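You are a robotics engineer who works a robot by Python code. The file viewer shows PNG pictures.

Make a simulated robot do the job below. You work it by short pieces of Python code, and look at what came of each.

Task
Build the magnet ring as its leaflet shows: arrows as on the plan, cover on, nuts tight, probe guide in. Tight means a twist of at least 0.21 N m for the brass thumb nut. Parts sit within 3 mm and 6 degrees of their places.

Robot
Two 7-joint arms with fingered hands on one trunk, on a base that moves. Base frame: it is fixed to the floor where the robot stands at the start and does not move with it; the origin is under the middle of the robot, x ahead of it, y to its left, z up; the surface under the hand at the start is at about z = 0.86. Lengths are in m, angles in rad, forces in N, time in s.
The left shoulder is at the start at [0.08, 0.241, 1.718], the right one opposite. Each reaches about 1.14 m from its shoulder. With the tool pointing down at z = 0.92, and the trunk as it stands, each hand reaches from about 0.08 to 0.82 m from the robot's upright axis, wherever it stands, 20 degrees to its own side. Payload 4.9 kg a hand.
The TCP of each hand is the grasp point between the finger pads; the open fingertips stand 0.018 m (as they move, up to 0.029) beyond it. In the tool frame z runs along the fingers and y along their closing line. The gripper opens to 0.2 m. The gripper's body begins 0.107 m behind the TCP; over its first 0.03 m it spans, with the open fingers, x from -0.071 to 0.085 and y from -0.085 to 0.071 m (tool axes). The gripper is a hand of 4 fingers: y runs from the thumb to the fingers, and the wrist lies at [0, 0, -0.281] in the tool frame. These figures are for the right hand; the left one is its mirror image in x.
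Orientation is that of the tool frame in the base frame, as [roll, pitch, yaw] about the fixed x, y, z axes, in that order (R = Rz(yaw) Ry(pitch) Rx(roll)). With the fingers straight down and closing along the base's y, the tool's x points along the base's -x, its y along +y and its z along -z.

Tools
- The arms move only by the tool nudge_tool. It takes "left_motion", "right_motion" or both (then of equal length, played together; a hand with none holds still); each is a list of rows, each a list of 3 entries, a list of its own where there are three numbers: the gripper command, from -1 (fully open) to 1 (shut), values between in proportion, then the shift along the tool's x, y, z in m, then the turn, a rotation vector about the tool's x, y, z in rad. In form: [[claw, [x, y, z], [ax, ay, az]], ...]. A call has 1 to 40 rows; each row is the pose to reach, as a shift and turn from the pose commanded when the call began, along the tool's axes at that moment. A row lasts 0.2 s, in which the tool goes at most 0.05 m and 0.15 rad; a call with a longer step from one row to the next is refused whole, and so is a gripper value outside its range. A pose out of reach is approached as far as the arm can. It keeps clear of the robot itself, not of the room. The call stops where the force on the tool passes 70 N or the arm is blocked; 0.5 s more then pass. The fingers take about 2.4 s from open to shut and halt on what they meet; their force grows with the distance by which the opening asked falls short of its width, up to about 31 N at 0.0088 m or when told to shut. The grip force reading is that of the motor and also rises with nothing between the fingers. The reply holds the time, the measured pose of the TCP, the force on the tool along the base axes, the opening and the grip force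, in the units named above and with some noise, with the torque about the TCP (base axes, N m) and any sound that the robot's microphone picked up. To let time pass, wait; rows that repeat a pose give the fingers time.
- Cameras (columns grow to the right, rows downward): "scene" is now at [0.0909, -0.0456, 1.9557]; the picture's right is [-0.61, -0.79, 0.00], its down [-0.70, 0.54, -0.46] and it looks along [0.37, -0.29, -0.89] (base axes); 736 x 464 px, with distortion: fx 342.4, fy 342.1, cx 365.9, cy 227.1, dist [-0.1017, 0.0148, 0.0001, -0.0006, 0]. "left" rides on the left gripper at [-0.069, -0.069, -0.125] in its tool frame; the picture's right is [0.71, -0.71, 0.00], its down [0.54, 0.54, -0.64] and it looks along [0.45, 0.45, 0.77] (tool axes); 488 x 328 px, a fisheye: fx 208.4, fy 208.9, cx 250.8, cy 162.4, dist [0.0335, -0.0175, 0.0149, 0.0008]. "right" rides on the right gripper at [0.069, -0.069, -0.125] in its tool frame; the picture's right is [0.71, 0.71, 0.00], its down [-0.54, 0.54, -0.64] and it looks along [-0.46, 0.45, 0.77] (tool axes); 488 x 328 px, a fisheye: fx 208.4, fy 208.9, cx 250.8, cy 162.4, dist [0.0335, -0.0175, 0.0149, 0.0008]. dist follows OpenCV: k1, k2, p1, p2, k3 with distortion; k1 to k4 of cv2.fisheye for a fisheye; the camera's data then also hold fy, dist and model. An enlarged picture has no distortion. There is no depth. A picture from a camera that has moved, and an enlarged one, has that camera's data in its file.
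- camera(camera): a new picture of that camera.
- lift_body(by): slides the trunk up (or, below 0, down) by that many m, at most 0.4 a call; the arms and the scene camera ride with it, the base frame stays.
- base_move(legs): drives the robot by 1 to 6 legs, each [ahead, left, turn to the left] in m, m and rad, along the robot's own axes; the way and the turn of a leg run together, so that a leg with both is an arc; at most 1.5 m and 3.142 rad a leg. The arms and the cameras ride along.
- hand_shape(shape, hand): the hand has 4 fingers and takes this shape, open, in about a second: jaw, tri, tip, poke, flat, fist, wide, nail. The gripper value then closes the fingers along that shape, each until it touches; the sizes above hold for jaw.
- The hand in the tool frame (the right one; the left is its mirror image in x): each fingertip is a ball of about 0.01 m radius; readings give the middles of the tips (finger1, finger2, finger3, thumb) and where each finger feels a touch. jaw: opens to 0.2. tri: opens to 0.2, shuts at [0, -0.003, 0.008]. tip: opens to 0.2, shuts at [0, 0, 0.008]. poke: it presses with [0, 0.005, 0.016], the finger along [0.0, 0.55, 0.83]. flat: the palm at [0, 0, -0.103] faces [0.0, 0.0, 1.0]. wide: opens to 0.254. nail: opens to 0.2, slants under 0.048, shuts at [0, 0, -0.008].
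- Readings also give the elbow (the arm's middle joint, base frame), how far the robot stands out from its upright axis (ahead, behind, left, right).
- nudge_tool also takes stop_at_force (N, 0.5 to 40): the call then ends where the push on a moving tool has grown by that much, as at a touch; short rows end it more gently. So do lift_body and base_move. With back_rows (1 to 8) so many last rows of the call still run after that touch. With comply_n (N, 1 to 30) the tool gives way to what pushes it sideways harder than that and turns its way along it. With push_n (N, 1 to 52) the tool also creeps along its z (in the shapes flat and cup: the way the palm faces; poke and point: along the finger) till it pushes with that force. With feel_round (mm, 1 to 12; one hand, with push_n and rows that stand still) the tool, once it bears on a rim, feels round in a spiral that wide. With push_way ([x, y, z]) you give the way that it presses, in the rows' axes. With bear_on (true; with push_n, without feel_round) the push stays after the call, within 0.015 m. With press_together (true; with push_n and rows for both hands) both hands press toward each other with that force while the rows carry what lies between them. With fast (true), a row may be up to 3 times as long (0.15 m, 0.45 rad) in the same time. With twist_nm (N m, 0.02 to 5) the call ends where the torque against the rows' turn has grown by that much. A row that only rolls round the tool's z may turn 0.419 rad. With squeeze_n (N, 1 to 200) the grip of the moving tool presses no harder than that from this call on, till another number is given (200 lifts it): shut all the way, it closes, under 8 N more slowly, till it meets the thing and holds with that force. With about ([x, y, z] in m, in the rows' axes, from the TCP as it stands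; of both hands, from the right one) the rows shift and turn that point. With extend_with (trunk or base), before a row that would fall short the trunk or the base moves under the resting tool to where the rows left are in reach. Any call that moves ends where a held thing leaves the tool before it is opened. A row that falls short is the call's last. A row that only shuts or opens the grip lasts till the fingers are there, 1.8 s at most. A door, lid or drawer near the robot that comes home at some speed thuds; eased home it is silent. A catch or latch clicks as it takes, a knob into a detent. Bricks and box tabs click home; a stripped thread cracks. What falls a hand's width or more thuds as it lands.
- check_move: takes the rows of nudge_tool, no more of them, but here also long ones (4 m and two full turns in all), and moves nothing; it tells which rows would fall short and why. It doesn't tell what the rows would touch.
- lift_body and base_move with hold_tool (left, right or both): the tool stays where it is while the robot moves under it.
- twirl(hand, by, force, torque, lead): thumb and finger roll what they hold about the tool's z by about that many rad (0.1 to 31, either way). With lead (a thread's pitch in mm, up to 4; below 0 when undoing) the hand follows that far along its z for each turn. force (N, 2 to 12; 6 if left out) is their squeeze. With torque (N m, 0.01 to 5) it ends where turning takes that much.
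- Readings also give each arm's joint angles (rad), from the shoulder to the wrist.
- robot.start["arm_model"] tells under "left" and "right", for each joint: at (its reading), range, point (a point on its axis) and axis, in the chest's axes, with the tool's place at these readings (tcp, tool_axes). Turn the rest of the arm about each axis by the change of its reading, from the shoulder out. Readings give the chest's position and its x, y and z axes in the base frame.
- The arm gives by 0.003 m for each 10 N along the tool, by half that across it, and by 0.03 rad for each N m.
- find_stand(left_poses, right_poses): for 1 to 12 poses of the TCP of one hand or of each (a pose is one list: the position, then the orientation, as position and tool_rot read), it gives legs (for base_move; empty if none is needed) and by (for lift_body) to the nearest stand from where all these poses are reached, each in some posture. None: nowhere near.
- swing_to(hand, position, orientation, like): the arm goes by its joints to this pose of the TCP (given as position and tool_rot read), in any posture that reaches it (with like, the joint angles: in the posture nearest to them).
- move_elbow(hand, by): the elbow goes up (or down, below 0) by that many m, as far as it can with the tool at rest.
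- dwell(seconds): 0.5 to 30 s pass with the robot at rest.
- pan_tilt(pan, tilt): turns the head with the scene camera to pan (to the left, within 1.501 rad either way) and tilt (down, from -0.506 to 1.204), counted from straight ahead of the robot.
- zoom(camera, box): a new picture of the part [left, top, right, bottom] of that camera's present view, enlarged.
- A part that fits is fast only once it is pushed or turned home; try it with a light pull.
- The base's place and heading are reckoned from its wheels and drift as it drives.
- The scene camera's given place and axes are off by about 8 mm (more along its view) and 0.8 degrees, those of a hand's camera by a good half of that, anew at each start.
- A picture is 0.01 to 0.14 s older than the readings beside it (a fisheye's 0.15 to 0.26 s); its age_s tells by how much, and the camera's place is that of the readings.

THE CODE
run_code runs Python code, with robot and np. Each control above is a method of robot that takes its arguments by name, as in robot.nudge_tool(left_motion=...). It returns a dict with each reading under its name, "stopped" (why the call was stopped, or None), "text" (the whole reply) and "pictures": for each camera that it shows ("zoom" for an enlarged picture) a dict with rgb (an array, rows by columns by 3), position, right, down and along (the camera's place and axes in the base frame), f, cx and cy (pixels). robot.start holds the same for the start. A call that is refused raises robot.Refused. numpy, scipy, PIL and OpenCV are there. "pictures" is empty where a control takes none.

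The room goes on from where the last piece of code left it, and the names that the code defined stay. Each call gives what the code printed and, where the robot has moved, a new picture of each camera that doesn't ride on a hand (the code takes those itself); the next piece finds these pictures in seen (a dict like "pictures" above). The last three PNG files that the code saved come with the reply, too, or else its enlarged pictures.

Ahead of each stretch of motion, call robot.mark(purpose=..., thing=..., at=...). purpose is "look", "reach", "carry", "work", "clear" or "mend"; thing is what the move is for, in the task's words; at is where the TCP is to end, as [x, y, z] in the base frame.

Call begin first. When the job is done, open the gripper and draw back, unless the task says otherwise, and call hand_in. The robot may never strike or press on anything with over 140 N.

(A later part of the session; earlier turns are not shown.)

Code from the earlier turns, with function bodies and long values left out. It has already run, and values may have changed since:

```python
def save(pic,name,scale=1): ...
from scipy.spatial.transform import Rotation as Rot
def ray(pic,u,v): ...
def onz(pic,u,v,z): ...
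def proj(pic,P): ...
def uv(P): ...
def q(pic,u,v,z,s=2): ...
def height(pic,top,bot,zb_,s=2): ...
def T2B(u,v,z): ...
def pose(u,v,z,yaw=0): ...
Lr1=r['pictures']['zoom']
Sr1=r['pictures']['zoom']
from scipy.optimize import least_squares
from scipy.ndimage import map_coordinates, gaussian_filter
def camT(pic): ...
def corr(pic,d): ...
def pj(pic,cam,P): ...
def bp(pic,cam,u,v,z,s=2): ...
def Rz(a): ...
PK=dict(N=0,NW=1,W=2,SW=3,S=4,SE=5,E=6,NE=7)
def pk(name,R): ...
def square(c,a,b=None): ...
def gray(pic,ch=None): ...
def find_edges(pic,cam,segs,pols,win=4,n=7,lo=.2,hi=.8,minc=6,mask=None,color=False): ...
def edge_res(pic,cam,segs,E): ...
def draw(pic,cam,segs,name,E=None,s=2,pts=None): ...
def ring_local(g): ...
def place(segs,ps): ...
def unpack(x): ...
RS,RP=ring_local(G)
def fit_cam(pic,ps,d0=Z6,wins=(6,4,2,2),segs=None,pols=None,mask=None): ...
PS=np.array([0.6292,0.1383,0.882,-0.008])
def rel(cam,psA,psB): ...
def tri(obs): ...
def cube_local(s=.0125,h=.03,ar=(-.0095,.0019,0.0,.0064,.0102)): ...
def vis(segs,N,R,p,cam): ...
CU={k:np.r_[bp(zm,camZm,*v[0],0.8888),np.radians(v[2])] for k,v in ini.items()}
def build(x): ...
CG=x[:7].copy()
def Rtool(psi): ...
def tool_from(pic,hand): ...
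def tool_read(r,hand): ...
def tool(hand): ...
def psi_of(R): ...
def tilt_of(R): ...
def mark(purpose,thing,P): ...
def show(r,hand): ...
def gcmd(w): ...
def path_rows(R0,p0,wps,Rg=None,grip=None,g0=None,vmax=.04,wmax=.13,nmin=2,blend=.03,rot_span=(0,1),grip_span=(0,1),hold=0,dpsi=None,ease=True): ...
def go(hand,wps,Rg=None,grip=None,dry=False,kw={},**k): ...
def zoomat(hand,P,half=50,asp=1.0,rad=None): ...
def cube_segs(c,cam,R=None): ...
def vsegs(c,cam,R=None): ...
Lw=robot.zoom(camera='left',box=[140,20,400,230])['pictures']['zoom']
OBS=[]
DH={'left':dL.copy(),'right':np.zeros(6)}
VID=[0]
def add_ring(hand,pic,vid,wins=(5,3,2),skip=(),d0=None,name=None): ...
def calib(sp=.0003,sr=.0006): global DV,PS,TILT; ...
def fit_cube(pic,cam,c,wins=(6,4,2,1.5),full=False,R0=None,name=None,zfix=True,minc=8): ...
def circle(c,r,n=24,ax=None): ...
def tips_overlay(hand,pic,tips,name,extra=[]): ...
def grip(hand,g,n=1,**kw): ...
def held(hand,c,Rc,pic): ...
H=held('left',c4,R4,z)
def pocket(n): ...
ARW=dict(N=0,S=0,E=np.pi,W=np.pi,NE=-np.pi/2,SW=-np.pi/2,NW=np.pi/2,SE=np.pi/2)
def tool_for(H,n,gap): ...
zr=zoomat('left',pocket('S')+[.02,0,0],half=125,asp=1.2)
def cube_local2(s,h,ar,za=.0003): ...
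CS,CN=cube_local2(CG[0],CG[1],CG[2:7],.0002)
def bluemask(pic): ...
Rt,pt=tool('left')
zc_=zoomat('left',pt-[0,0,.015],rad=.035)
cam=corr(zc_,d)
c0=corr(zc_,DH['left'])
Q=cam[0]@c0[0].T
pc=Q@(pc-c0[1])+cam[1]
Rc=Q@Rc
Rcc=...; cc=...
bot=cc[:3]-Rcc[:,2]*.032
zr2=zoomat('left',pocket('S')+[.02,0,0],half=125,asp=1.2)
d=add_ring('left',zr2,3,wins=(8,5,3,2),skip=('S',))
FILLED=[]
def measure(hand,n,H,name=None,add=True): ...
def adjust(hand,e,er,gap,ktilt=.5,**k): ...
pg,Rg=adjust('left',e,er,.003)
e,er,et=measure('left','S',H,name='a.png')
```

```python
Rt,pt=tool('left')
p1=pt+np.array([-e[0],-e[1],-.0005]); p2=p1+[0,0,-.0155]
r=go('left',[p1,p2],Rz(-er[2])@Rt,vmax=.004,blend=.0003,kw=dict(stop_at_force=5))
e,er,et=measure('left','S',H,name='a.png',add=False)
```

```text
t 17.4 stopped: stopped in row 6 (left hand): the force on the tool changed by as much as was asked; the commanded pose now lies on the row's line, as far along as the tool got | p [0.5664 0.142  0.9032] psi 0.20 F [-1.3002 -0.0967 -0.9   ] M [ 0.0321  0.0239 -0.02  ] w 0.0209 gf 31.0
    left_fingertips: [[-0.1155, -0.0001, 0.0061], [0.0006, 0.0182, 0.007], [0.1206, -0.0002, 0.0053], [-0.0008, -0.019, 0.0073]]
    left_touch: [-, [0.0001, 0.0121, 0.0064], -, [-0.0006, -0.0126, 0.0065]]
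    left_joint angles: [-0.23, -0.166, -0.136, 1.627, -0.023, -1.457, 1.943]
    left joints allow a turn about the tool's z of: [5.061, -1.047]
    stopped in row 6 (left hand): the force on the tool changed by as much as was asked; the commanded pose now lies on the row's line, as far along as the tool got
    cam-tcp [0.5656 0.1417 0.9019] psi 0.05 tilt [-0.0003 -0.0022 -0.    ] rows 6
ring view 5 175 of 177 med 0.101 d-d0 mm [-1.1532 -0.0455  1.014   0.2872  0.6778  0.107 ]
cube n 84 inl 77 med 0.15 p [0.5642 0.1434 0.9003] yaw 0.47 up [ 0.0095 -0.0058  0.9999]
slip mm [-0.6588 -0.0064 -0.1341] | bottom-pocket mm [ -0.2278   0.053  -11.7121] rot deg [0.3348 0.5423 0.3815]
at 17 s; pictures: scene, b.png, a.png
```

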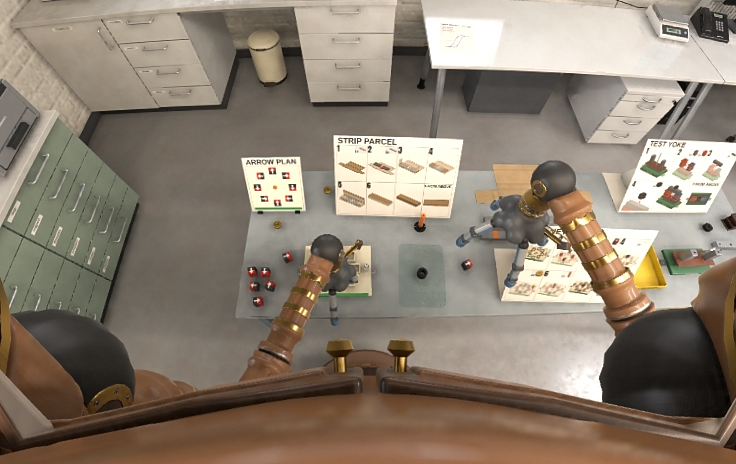

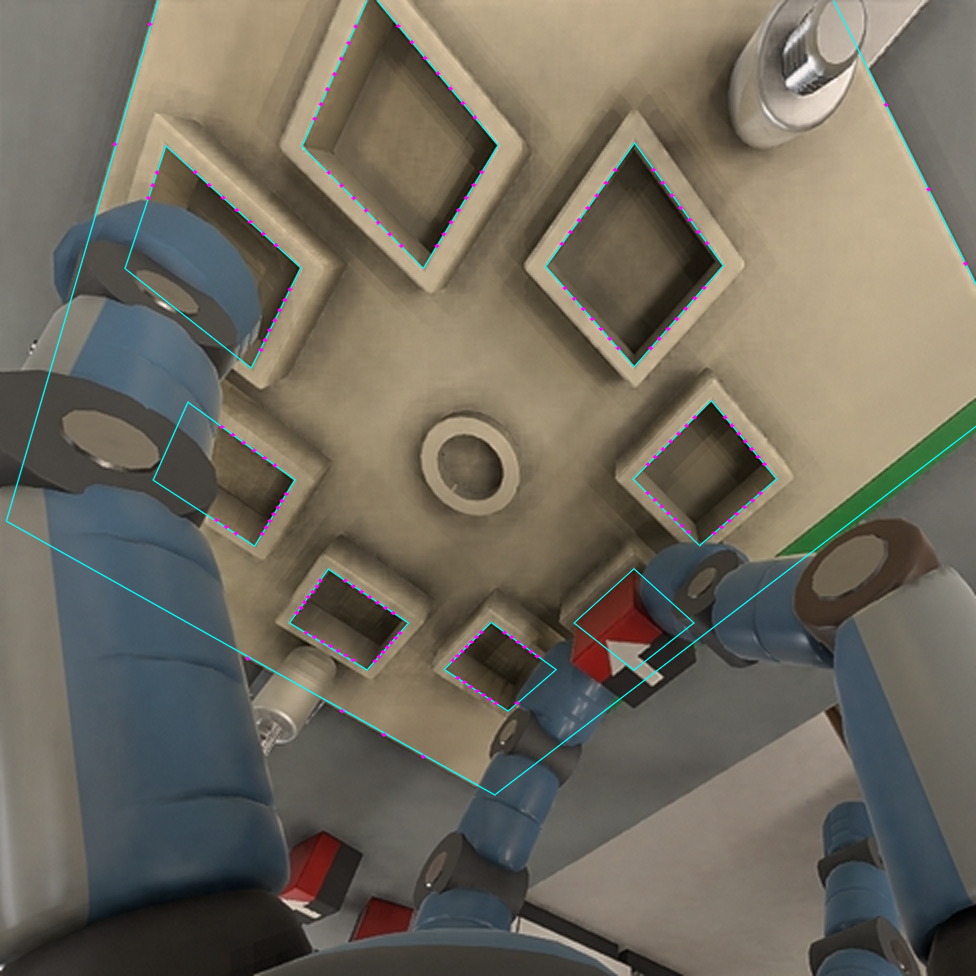

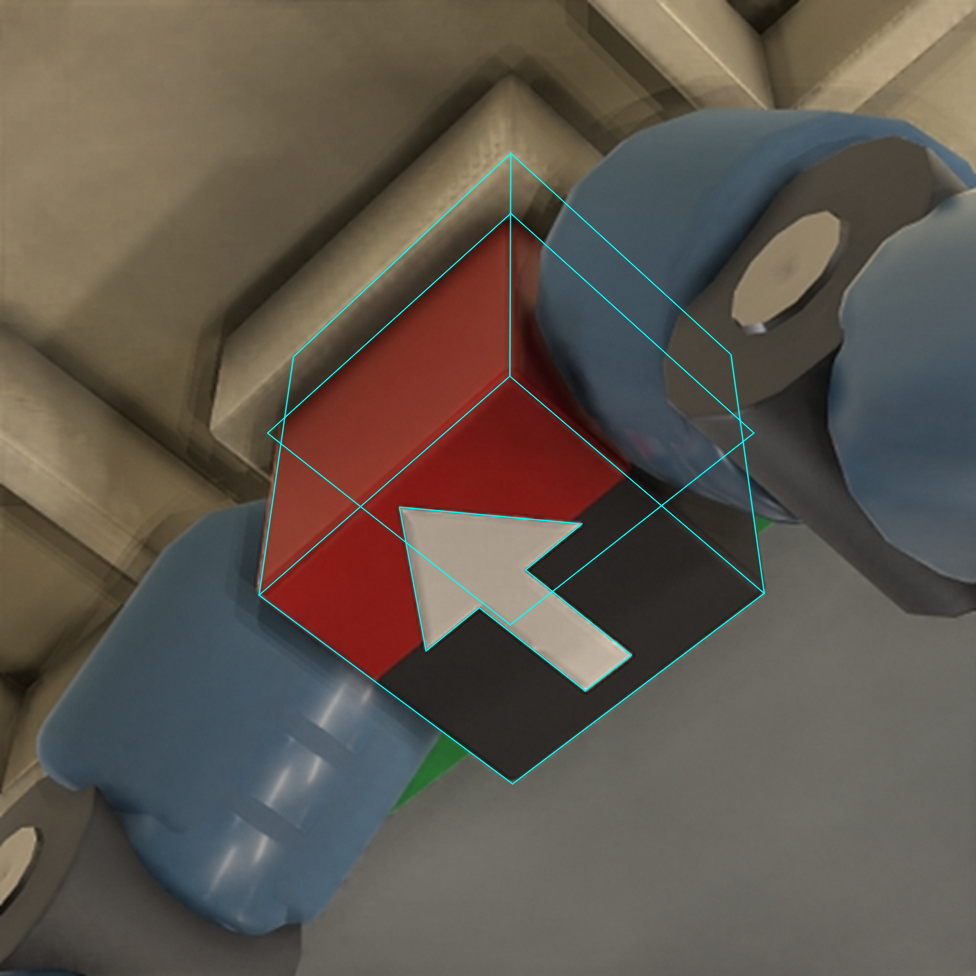

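```python
Rt,pt=tool('left')
mark('clear','magnet',pt+[0,0,.05])
r=grip('left',gcmd(.036))
e,er,et=measure('left','S',H,name='a.png',add=False)
```

```text
t 18.9 stopped: None | p [0.5669 0.1425 0.903 ] psi 0.20 F [0.1806 0.2595 0.9   ] M [-0.064   0.0022  0.01  ] w 0.0356 gf 0.0
    left_fingertips: [[-0.1438, -0.0002, -0.0125], [0.0004, 0.0283, 0.0081], [0.1441, -0.0006, -0.0116], [-0.0003, -0.0272, 0.0076]]
    left_touch: [-, -, -, [-0.0017, -0.0299, 0.0193]]
    left_joint angles: [-0.229, -0.168, -0.134, 1.628, -0.023, -1.457, 1.943]
    left joints allow a turn about the tool's z of: [5.061, -1.047]
ring view 6 192 of 193 med 0.121 d-d0 mm [-0.2403 -0.5366  1.3185  0.7581  1.3516 -0.3443]
cube n 80 inl 65 med 0.35 p [0.5633 0.1445 0.8958] yaw 1.00 up [0.0331 0.0046 0.9994]
slip mm [-1.6859  1.1312 -5.3701] | bottom-pocket mm [ -1.8705   0.8632 -16.1866] rot deg [-0.2474  1.9018  0.918 ]
at 19 s; pictures: scene, b.png, a.png
```

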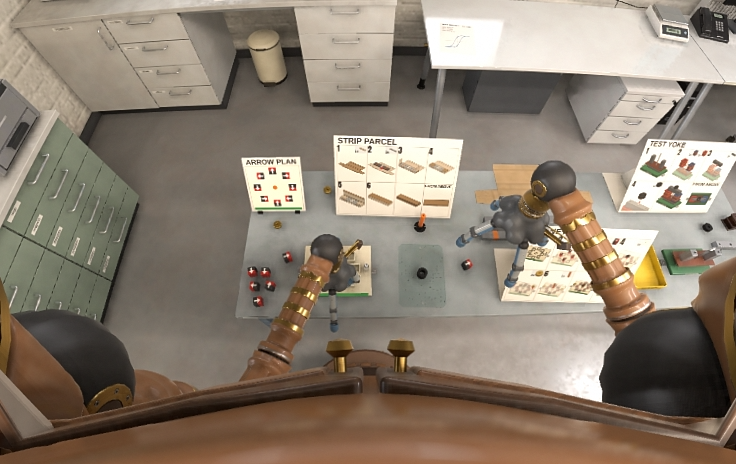

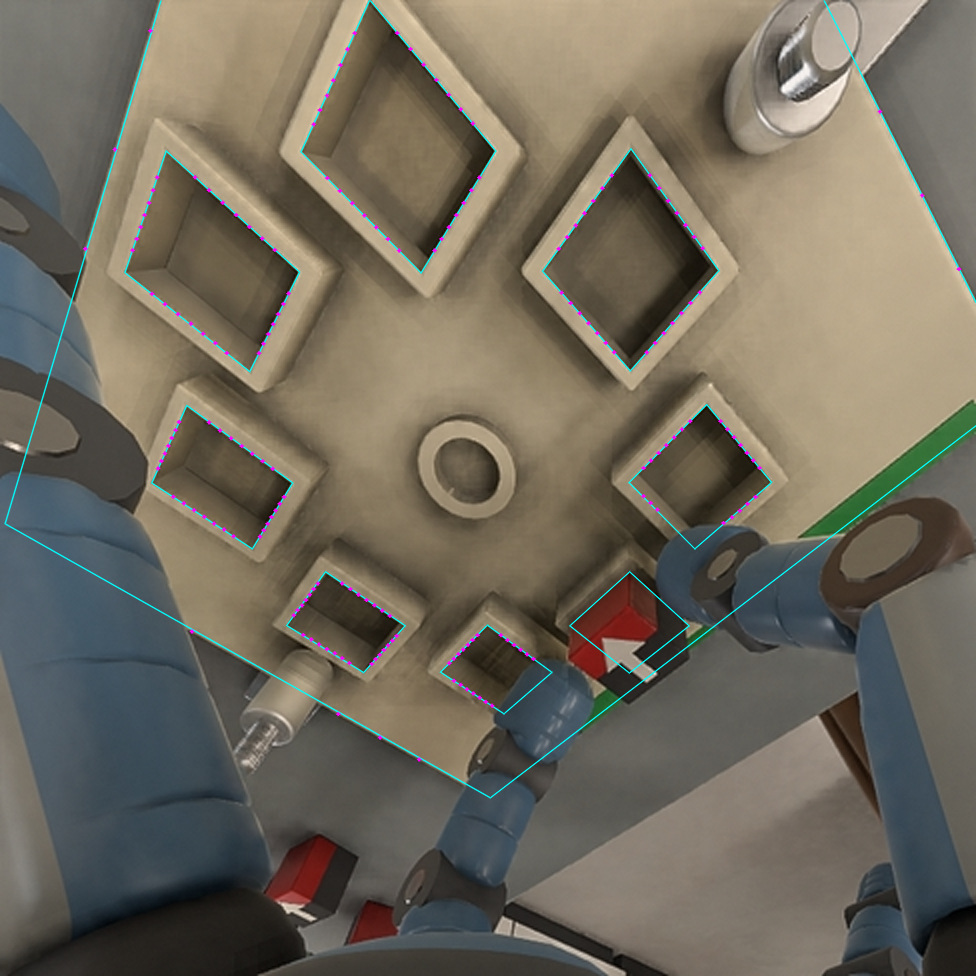

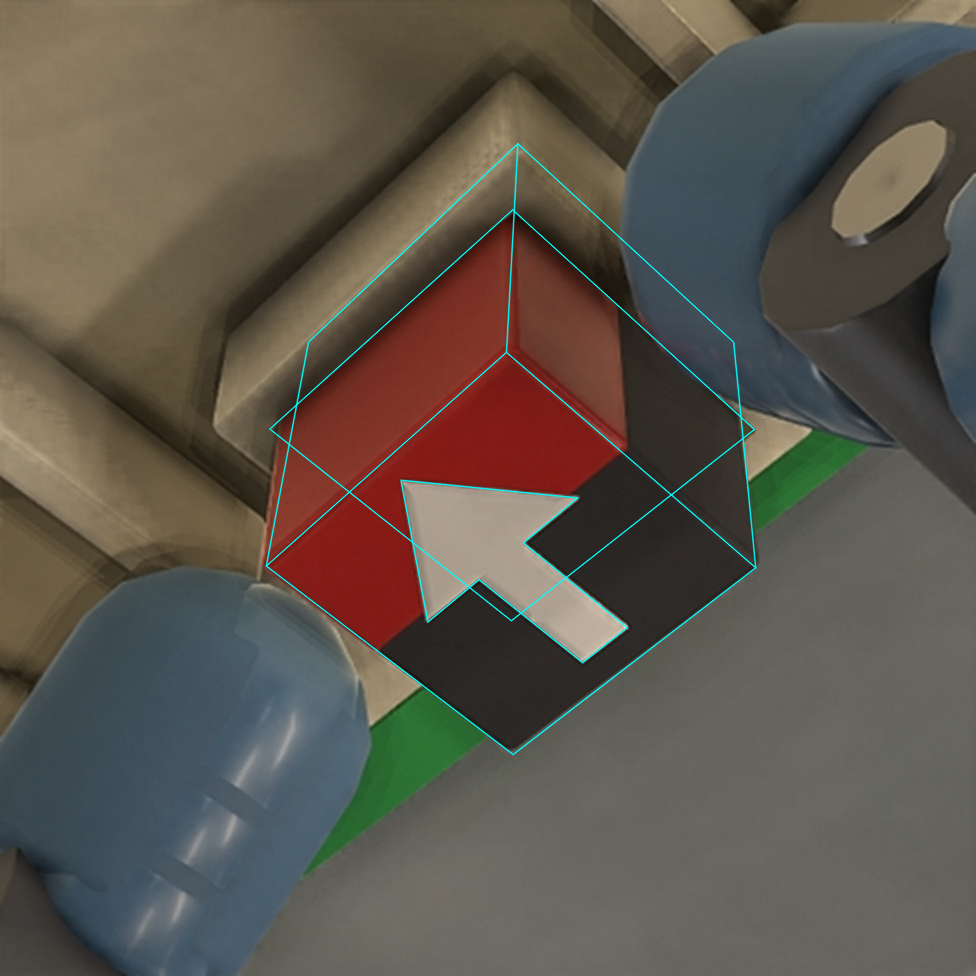

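```python
def seated_model():
    segs,N=cube_local2(CG[0],.015,CG[2:7],.0002); keep=[i for i in range(len(segs)) if not 4<=i<8]
    return [segs[i] for i in keep],[N[i] for i in keep]
def fit_seated(pic,cam,n,z0=.018,wins=(12,8,5,3,2),name=None,full=False):
    global CS,CN
    keep=CS,CN; CS,CN=seated_model()
    try: cc,R=fit_cube(pic,cam,np.r_[pocket(n)+[0,0,z0],PS[3]+ARW[n]],wins=wins,zfix=False,name=name,minc=5,full=full)
    finally: CS,CN=keep
    print('  seated',n,'top-pocket mm',(cc[:3]-pocket(n))*1e3,'yaw err %.2f'%np.degrees((cc[3]-PS[3]-ARW[n]+np.pi)%(2*np.pi)-np.pi)); return cc
Rt,pt=tool('left'); zr=zoomat('left',(PS[:3]+pocket('S'))/2,half=105,asp=1.2); d=add_ring('left',zr,6,skip=('S',))
z=zoomat('left',pt-[0,0,.015],rad=.035); fit_seated(z,corr(z,d),'S',name='a.png')
z=zoomat('left',pocket('NW'),rad=.03); cam=corr(z,d)
S=[]
for dep in (0,.012,.014,.016): S+=place(square(pk('NW',.062)-[0,0,dep],.013),PS)
draw(z,cam,S,'b.png')
```

```text
ring view 6 192 of 193 med 0.118 d-d0 mm [-0.2388 -0.5346  1.3213  0.7736  1.3378 -0.338 ]
cube n 82 inl 74 med 0.13 p [0.5643 0.1435 0.8977] yaw 0.12 up [-0.  0.  1.]
  seated S top-pocket mm [ 0.1572 -0.0023 17.657 ] yaw err 0.04
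at 19 s; pictures: a.png, b.png
```

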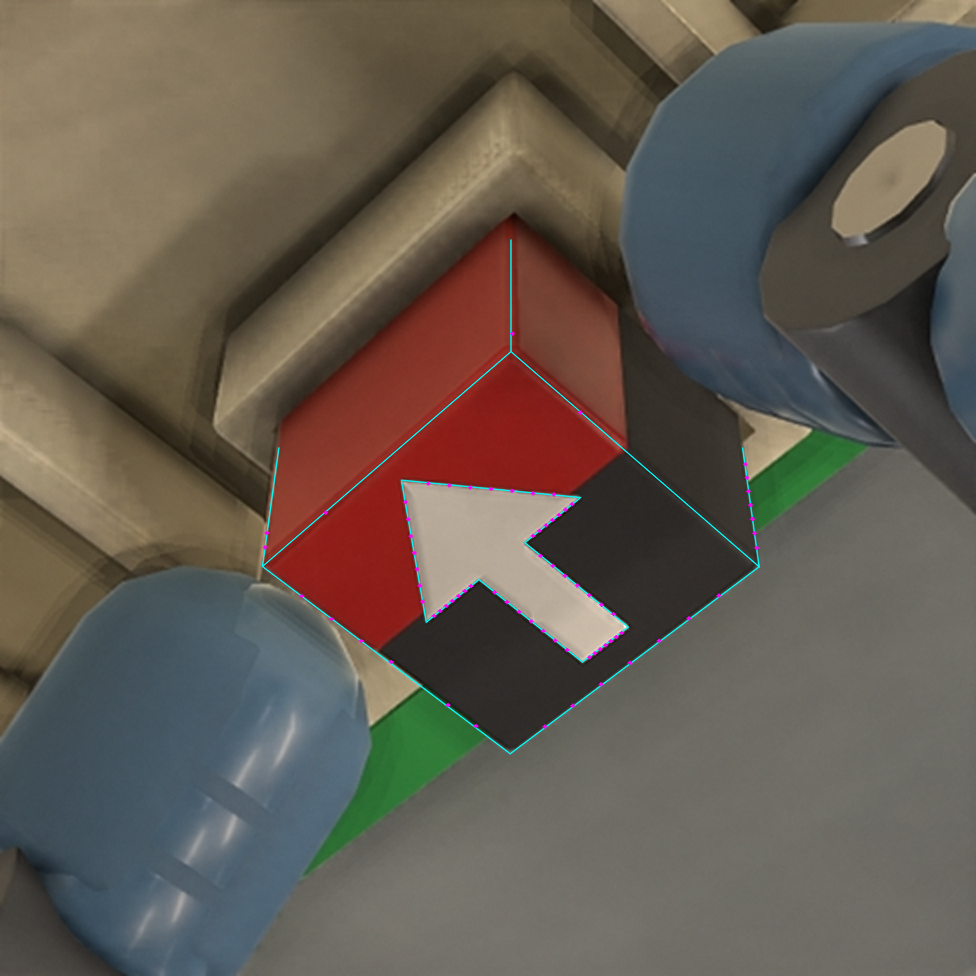

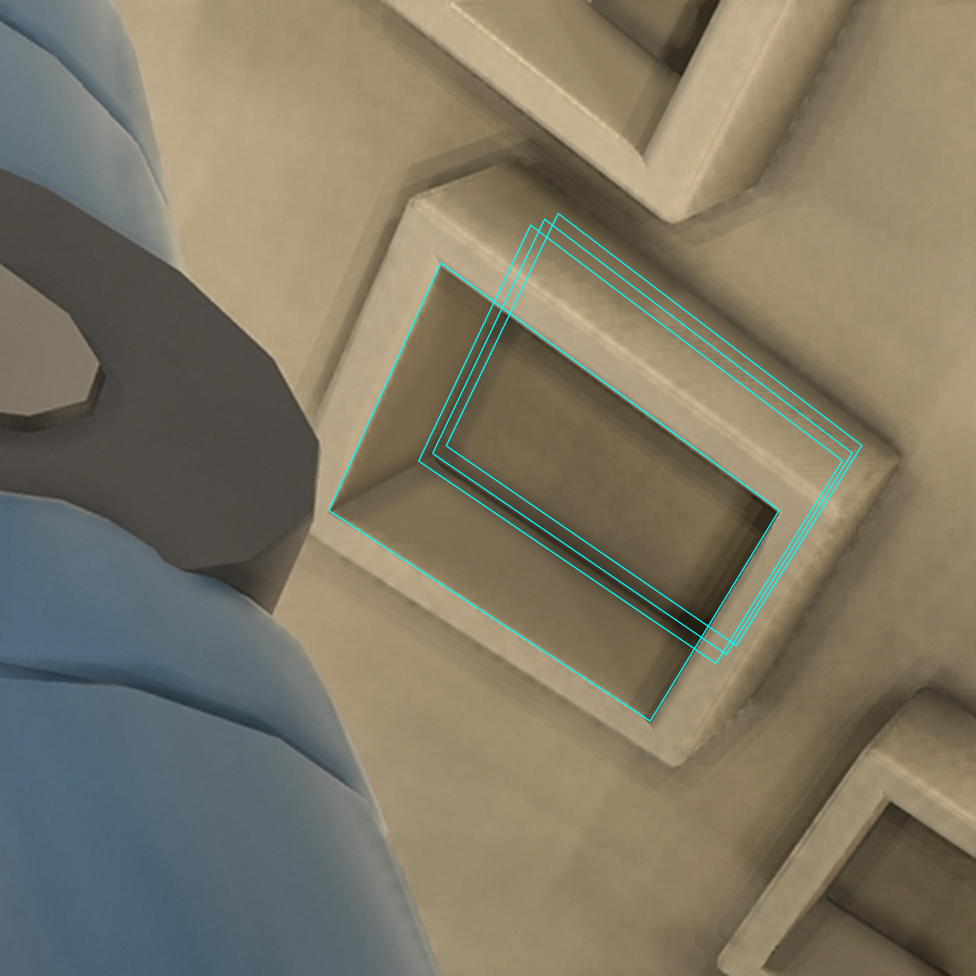

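```python
FILLED=['S']
ZRIM=0.8828
def calib(sp=.0006,sr=.001,quiet=False):
    global PS,DV,CU
    PSo=PS.copy()
    vids=sorted({o[1] for o in OBS}); x0=np.r_[DH['left'],DH['right'],PS,np.zeros(6*len(vids))]
    def f(x):
        segs=np.array(place(RS,x[12:16])); out=[]
        for hand,vid,pic,E in OBS:
            i=vids.index(vid); d=x[:6] if hand=='left' else x[6:12]
            out.append(edge_res(pic,corr(pic,d+x[16+6*i:22+6*i]),segs,E)/0.6)
        out.append((x[16:].reshape(-1,6)/np.array([sp]*3+[sr]*3)).ravel())
        out.append((x[:12].reshape(2,6)/np.array([.003]*3+[.006]*3)).ravel()); out.append([(x[14]-ZRIM)/.0007])
        return np.concatenate(out)
    s_=least_squares(f,x0,x_scale=1e-3,max_nfev=5); x=s_.x
    C=np.linalg.inv(s_.jac.T@s_.jac); sd=np.sqrt(np.diag(C))
    DH['left']=x[:6].copy();DH['right']=x[6:12].copy();PS=x[12:16].copy();DV=dict(zip(vids,x[16:].reshape(-1,6)))
    for k in CU: CU[k]=np.r_[Rz(PS[3]-PSo[3])@(CU[k][:3]-PSo[:3])+PS[:3],CU[k][3]+PS[3]-PSo[3]]
    print('left',x[:6]*1e3,'sd',sd[:6]*1e3); 
    if any(o[0]=='right' for o in OBS): print('right',x[6:12]*1e3,'sd',sd[6:12]*1e3)
    print('PS',PS,'sd',sd[12:16]*1e3)
    if not quiet:
        for v in vids[-6:]: print('  view',v,DV[v]*1e3)
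# CU was last referred to the ring pose after the first calibration
PS1=np.array([0.6261,0.1441,0.881,-0.0003])
for k in CU: CU[k]=np.r_[Rz(PS[3]-PS1[3])@(CU[k][:3]-PS1[:3])+PS[:3],CU[k][3]+PS[3]-PS1[3]]
OBS[:]=[o for o in OBS if o[1] not in (3,)]
calib()
def ringcam(pic,d0,skip=()):
    d=add_ring('left',pic,-1,d0=d0,skip=skip,wins=(8,5,3,2)); OBS.pop(); return corr(pic,d)
cL=ringcam(Lr1,DH['left'])
dS,_,_=fit_cam(Sr1,np.array([0.632,0.1413,0.878,0.])); cS=rel(corr(Sr1,dS),np.array([0.632,0.1413,0.878,0.]),PS)
cw=ringcam(Lw,DH['left'])
loc=lambda P:Rz(-PS[3])@(P-PS[:3])
print('W stud top',loc(tri([(Sr1,cS,277,384),(Lw,cw,649,445),(Lr1,cL,220,770)])))
print('E stud top',loc(tri([(Sr1,cS,1143,380),(Lr1,cL,742,356)])))
S=[]
for sg in(1,-1):
    for z_,r_ in((-.014,.008),(.0185,.008),(.0185,.004),(.039,.004)): S+=place(circle(np.array([0,sg*.1,z_]),r_),PS)
S+=place(circle(np.array([0,0,-.006]),.0125)+circle(np.array([0,0,-.006]),.0085)+circle(np.array([0,0,-.014]),.0125),PS)
draw(Lw,cw,S,'a.png'); draw(Sr1,cS,S,'b.png')
```

```text
left [ 0.5116  4.3756  1.3698 -4.1407 -4.1025 -0.1643] sd [2.004  1.4701 1.2948 0.7786 2.0194 2.4716]
PS [0.625  0.1437 0.8827 0.0027] sd [1.751  1.9754 0.6819 3.1084]
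  view 0 [-0.2506  0.004  -0.1491  0.2327 -0.74    0.9594]
  view 1 [ 0.4963 -0.1432  0.2053 -0.5035 -0.6267 -0.6459]
  view 4 [-0.4184  0.5741 -0.3358 -0.1529  0.3819  0.1885]
  view 6 [ 0.1932 -0.2598  0.3345  0.3086  0.8709 -0.5066]
ring view -1 243 of 244 med 0.047 d-d0 mm [-0.2079  0.1909 -0.1113  0.7444 -0.9254  1.1485]
ring view -1 104 of 105 med 0.045 d-d0 mm [ 0.3282  0.1462  0.3539  1.1495 -0.038  -0.6228]
W stud top [0.0004 0.0992 0.0357]
E stud top [ 0.     -0.099   0.0358]
at 19 s; pictures: a.png, b.png
```

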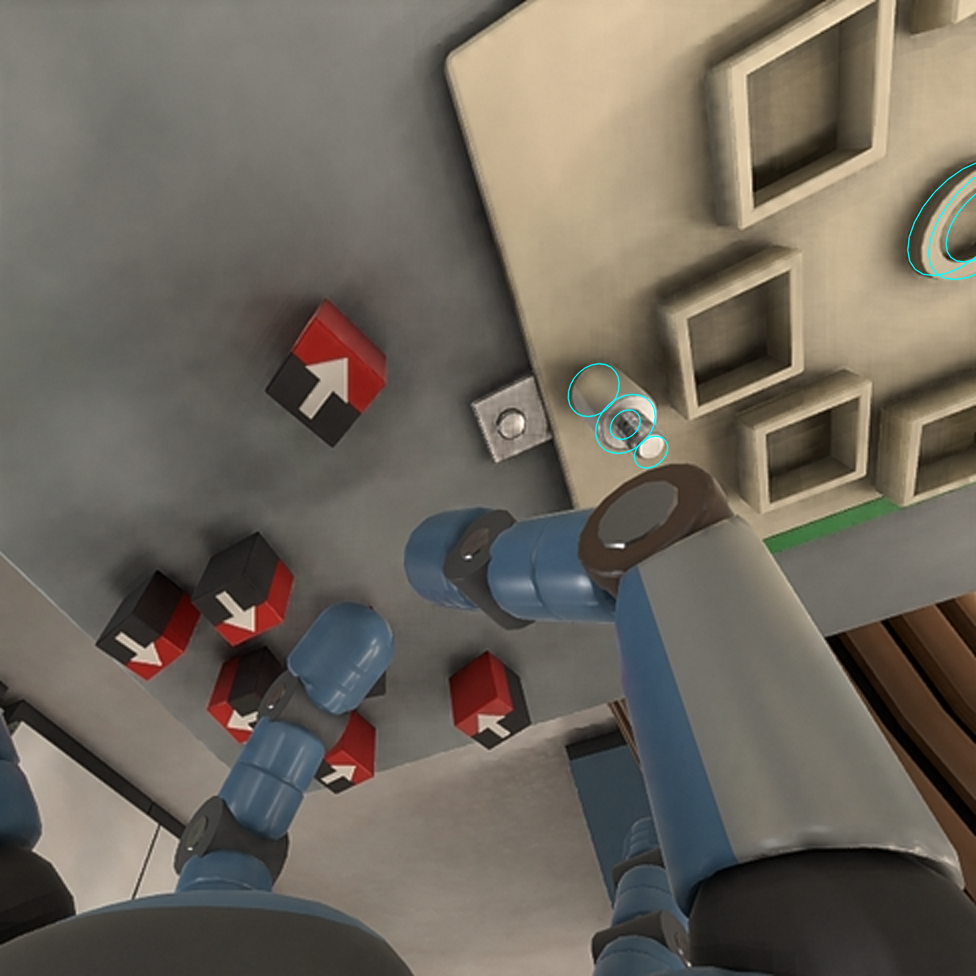

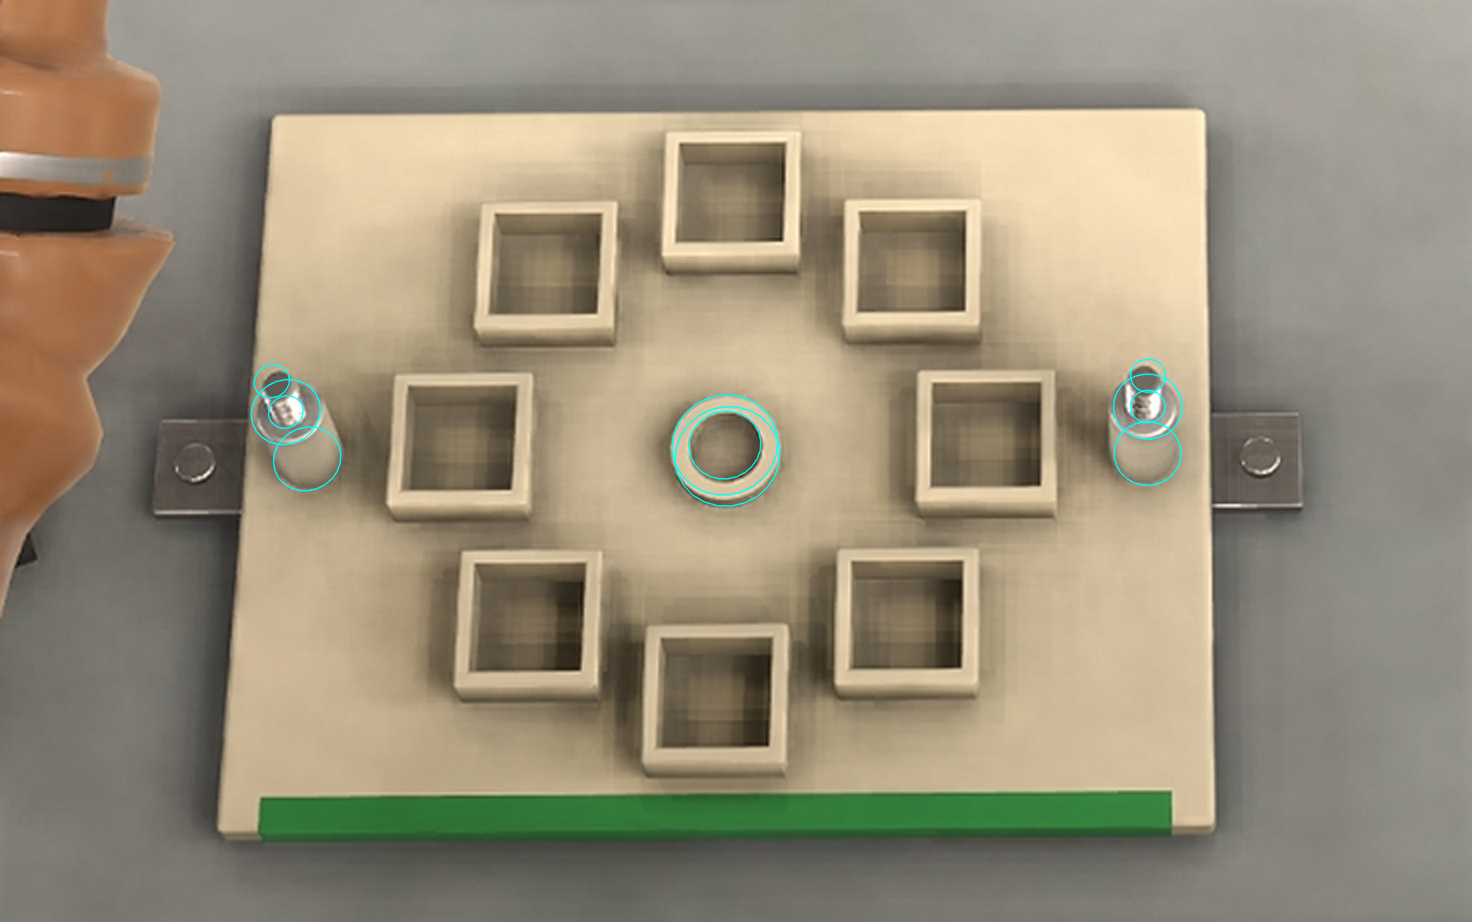

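```python
def wrap(a): return (a+np.pi)%(2*np.pi)-np.pi
def to_cube(hand,k,psi_deg,w=.030,zup=.965,hov=.033,off=0.):
    c=CU[k]; psi=np.radians(psi_deg); psi=psi+((c[3]-psi+np.pi/4)%(np.pi/2)-np.pi/4)
    Rt,pt=tool(hand); Rg=Rtool(psi); xy=c[:2]+off*Rg[:2,0]
    p0=psi_of(Rt); p0=p0+2*np.pi*np.round((PSI[hand]-p0)/(2*np.pi))
    mark('reach','magnet',np.r_[xy,c[2]+.002])
    r=go(hand,[np.r_[pt[:2],zup],np.r_[xy,zup],np.r_[xy,c[2]+hov]],Rg,gcmd(w),blend=.04,vmax=.04,wmax=.145,rot_span=(.14,.95),grip_span=(.3,.6),dpsi=psi-p0,hold=1)
    PSI[hand]=psi; return r
PSI={'left':0.,'right':0.}
def see_cube(hand,k,name='a.png',ring=True):
    c=CU[k]; z=zoomat(hand,c[:3]-[0,0,.005],rad=.05)
    cc,_=fit_cube(z,corr(z,DH[hand]),c,wins=(16,10,6,3,2),name=name,minc=6); print('moved mm',(cc-c)*1e3); return cc
r=to_cube('left','m6',-102)
cc=see_cube('left','m6'); save(robot.camera(camera='left')['pictures']['left'],'b.png',2)
```

```text
t 23.1 stopped: None | p [0.5642 0.3631 0.9233] psi -101.22 F [-0.3206 -0.2392  0.1   ] M [-0.0039  0.022  -0.02  ] w 0.0305 gf 0.0
    left_fingertips: [[-0.1462, 0.0, -0.0126], [0.0003, 0.0255, 0.0079], [0.1405, -0.0003, -0.008], [0.0, -0.0254, 0.0083]]
    left_joint angles: [-0.307, -0.246, 0.401, 1.726, 0.098, -1.501, -0.279]
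    left joints allow a turn about the tool's z of: [3.665, -3.491]
    cam-tcp [0.5619 0.3649 0.9229] psi -101.11 tilt [-0.0002  0.0068 -0.    ] rows 20
cube n 84 inl 74 med 0.21 p [0.5645 0.3633 0.8909] yaw -10.75 up [ 0. -0.  1.]
moved mm [ 0.1806 -1.3719 -0.0002  8.702 ]
at 23 s; pictures: scene, a.png, b.png
```

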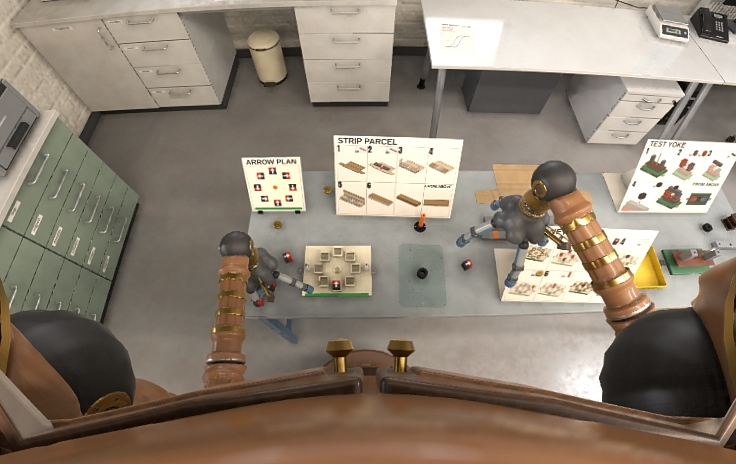

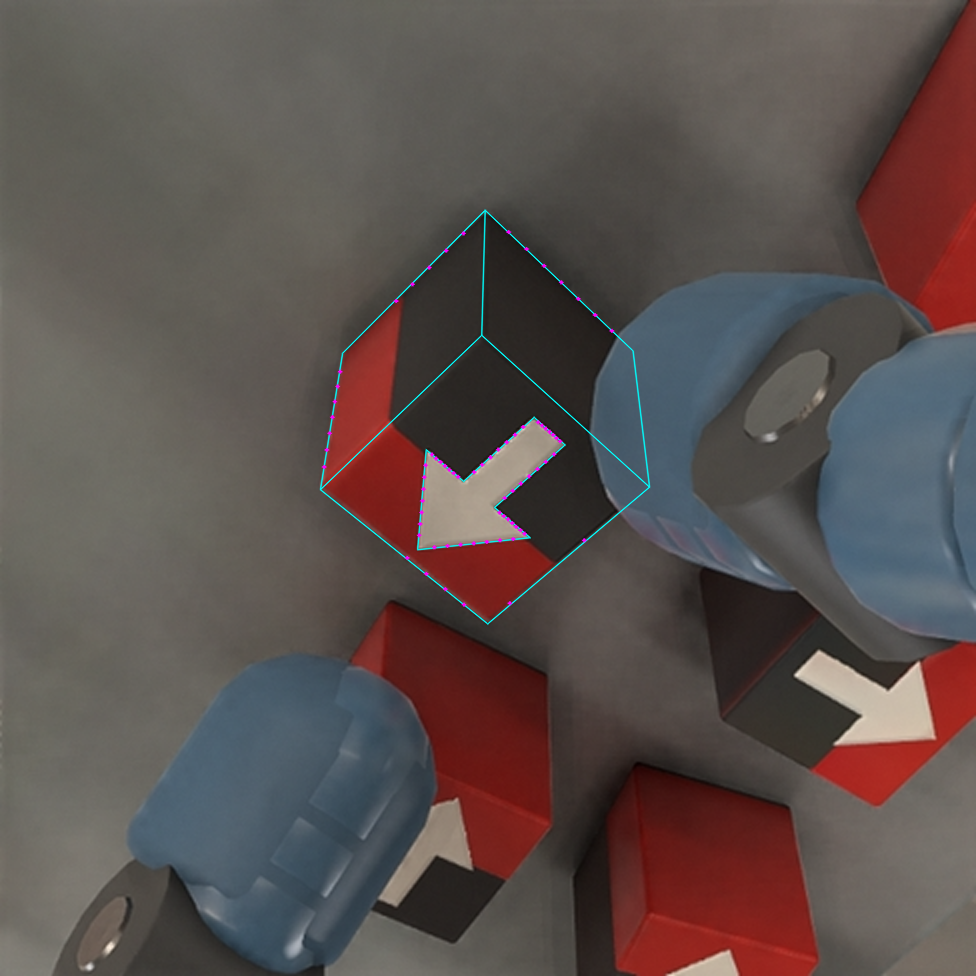

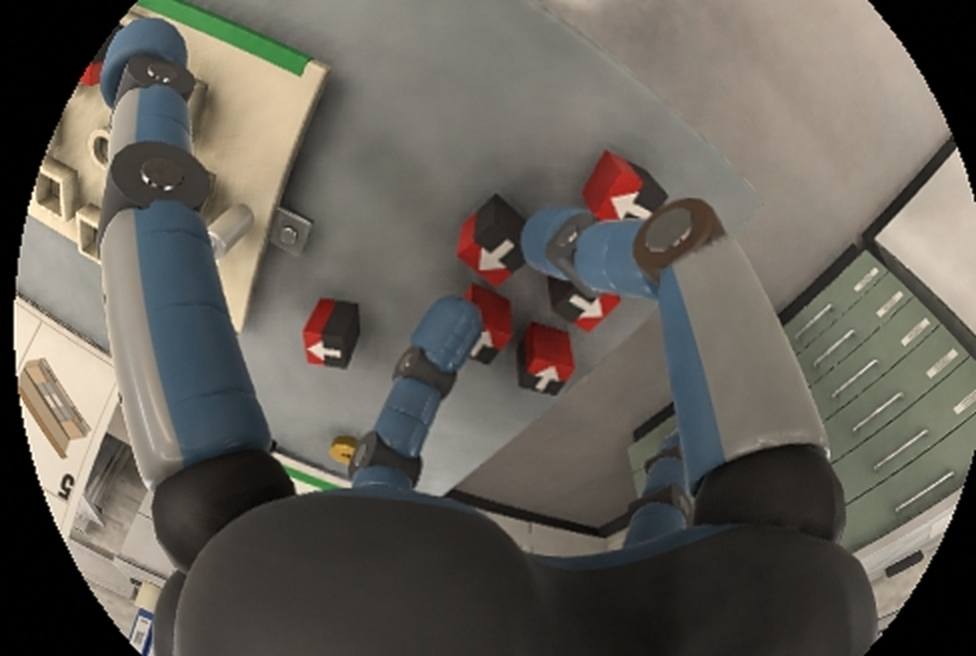

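```python
def pick(hand,k,cc,off=0.,dz=.0025,name='a.png'):
    CU[k]=cc; psi=PSI[hand]; psi=psi+((cc[3]-psi+np.pi/4)%(np.pi/2)-np.pi/4); Rg=Rtool(psi); xy=cc[:2]+off*Rg[:2,0]
    r=go(hand,[np.r_[xy,cc[2]+.024],np.r_[xy,cc[2]+dz]],Rg,vmax=.012,nmin=3,blend=.004,rot_span=(0,.5),kw=dict(stop_at_force=4)); PSI[hand]=psi
    if r['stopped']: return None
    r=grip(hand,1.0)
    z=zoomat(hand,cc[:3]-[0,0,.012],rad=.035); c4,R4=fit_cube(z,corr(z,DH[hand]),cc,wins=(20,12,6,3,2),name=name,zfix=False,minc=5)
    H=held(hand,c4,R4,z); print('in hand mm',H[1]*1e3); return H
H=pick('left','m6',cc,off=-.001)
```

```text
t 24.7 stopped: None | p [0.5655 0.3621 0.8936] psi -101.22 F [ 0.1209  0.3397 -0.3   ] M [-0.0181 -0.026  -0.01  ] w 0.0305 gf 0.1
    left_fingertips: [[-0.1462, 0.0, -0.0126], [0.0003, 0.0255, 0.0079], [0.1405, -0.0003, -0.008], [0.0, -0.0254, 0.0083]]
    left_joint angles: [-0.307, -0.232, 0.396, 1.642, 0.091, -1.424, -0.281]
    left joints allow a turn about the tool's z of: [3.665, -3.316]
    cam-tcp [0.5632 0.3626 0.8938] psi -101.12 tilt [-0.     -0.0041 -0.    ] rows 4
t 26.0 stopped: None | p [0.5667 0.3614 0.8929] psi -101.10 F [ 0.5191 -0.3613  0.3   ] M [0.052  0.0139 0.    ] w 0.02 gf 30.8
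    left_fingertips: [[-0.1286, 0.0, 0.0009], [0.0002, 0.0193, 0.0084], [0.1311, -0.0004, -0.0007], [-0.0003, -0.0191, 0.0082]]
    left_touch: [-, [0.0, 0.0115, 0.0084], -, [0.0005, -0.0134, 0.0085]]
    left_joint angles: [-0.307, -0.232, 0.394, 1.642, 0.091, -1.422, -0.279]
    left joints allow a turn about the tool's z of: [3.665, -3.316]
cube n 86 inl 64 med 0.18 p [0.5659 0.364  0.8924] yaw -10.37 up [0. 0. 1.]
in hand mm [2.3115 1.3579 0.6971]
at 26 s; pictures: scene, a.png
```

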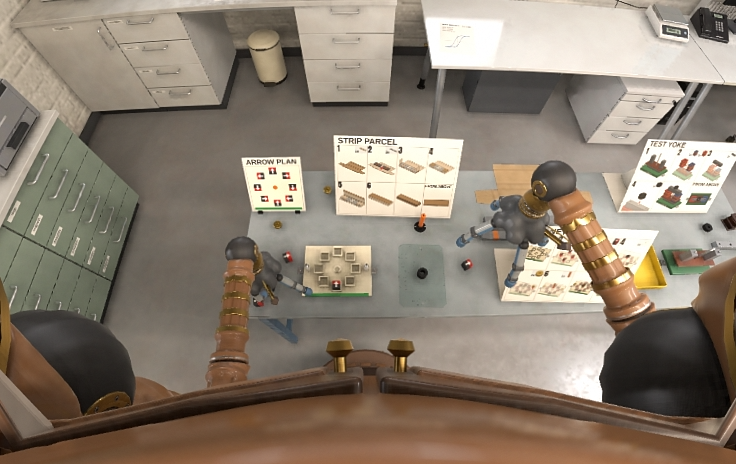

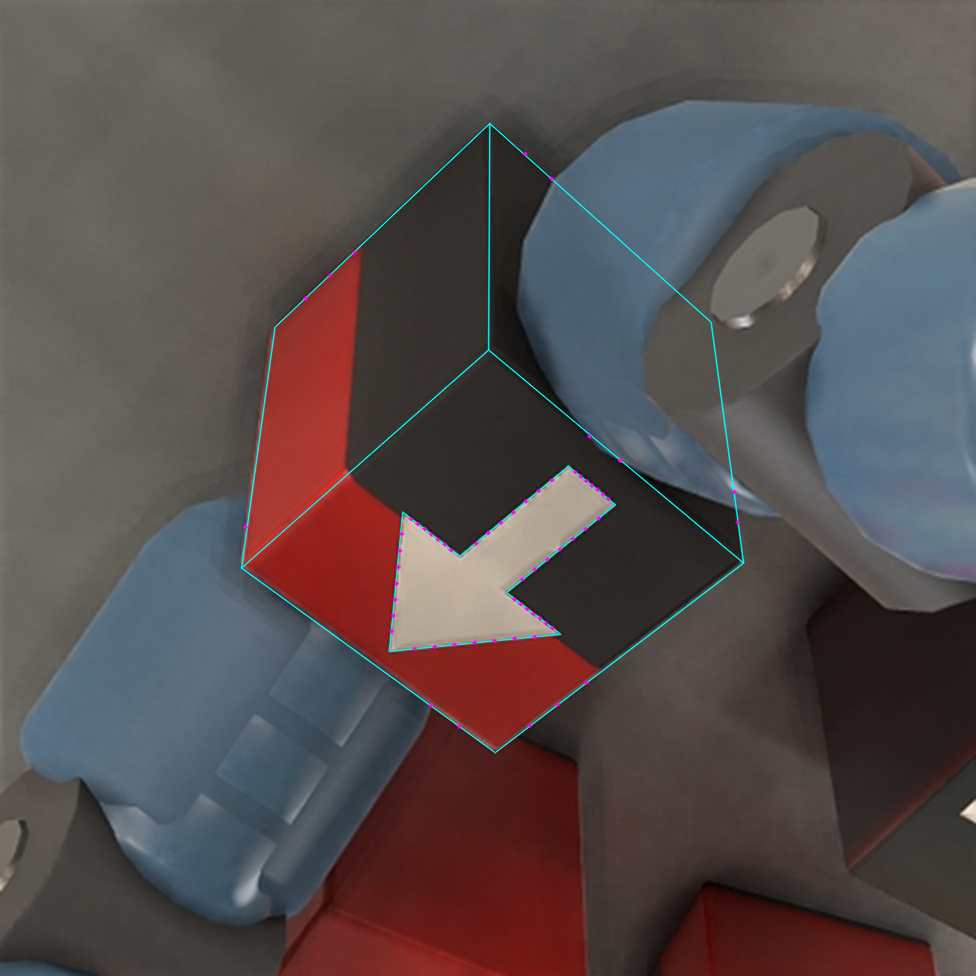

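```python
def carry(hand,H,n,gap=.005,zup=.967,psi_deg=None,blend=.035):
    Rg,pg=tool_for(H,n,gap); Rt,pt=tool(hand)
    p0=psi_of(Rt); p0=p0+2*np.pi*np.round((PSI[hand]-p0)/(2*np.pi))
    psi=psi_of(Rg); ref=p0 if psi_deg is None else np.radians(psi_deg); psi=psi+2*np.pi*np.round((ref-psi)/(2*np.pi))
    mark('carry','magnet',tool_for(H,n,-.011)[1])
    r=go(hand,[np.r_[pt[:2],zup],np.r_[pg[:2],zup],pg],Rg,blend=blend,vmax=.036,wmax=.145,rot_span=(.17,.88),dpsi=psi-p0,hold=2)
    PSI[hand]=psi; return r
r=carry('left',H,'N')
e,er,et=measure('left','N',H,name='a.png')
```

```text
t 29.4 stopped: None | p [0.6898 0.1421 0.9207] psi -90.39 F [ 0.4821  0.8588 -1.3   ] M [-0.0159  0.038  -0.02  ] w 0.02 gf 30.6
    left_fingertips: [[-0.1162, 0.0004, 0.0064], [0.0002, 0.0193, 0.0084], [0.127, 0.0001, 0.0016], [0.0007, -0.0186, 0.0063]]
    left_touch: [-, [0.0002, 0.0123, 0.0075], -, [-0.0006, -0.0134, 0.0081]]
    left_joint angles: [-0.454, 0.087, 0.171, 1.408, -0.016, -1.485, 0.281]
    left joints allow a turn about the tool's z of: [3.316, -2.618]
    cam-tcp [0.6879 0.141  0.9205] psi -90.40 tilt [ 0.0001 -0.0054 -0.    ] rows 16
ring view 7 130 of 132 med 0.108 d-d0 mm [2.1032 1.3489 0.7942 1.4367 0.9904 0.2084]
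cube n 83 inl 75 med 0.22 p [0.689  0.1462 0.9194] yaw 0.24 up [0.0039 0.0104 0.9999]
slip mm [ 0.2826  0.2506 -0.5217] | bottom-pocket mm [1.8203 1.9188 4.6892] rot deg [-0.5967  0.2263  0.0918]
at 29 s; pictures: scene, b.png, a.png
```

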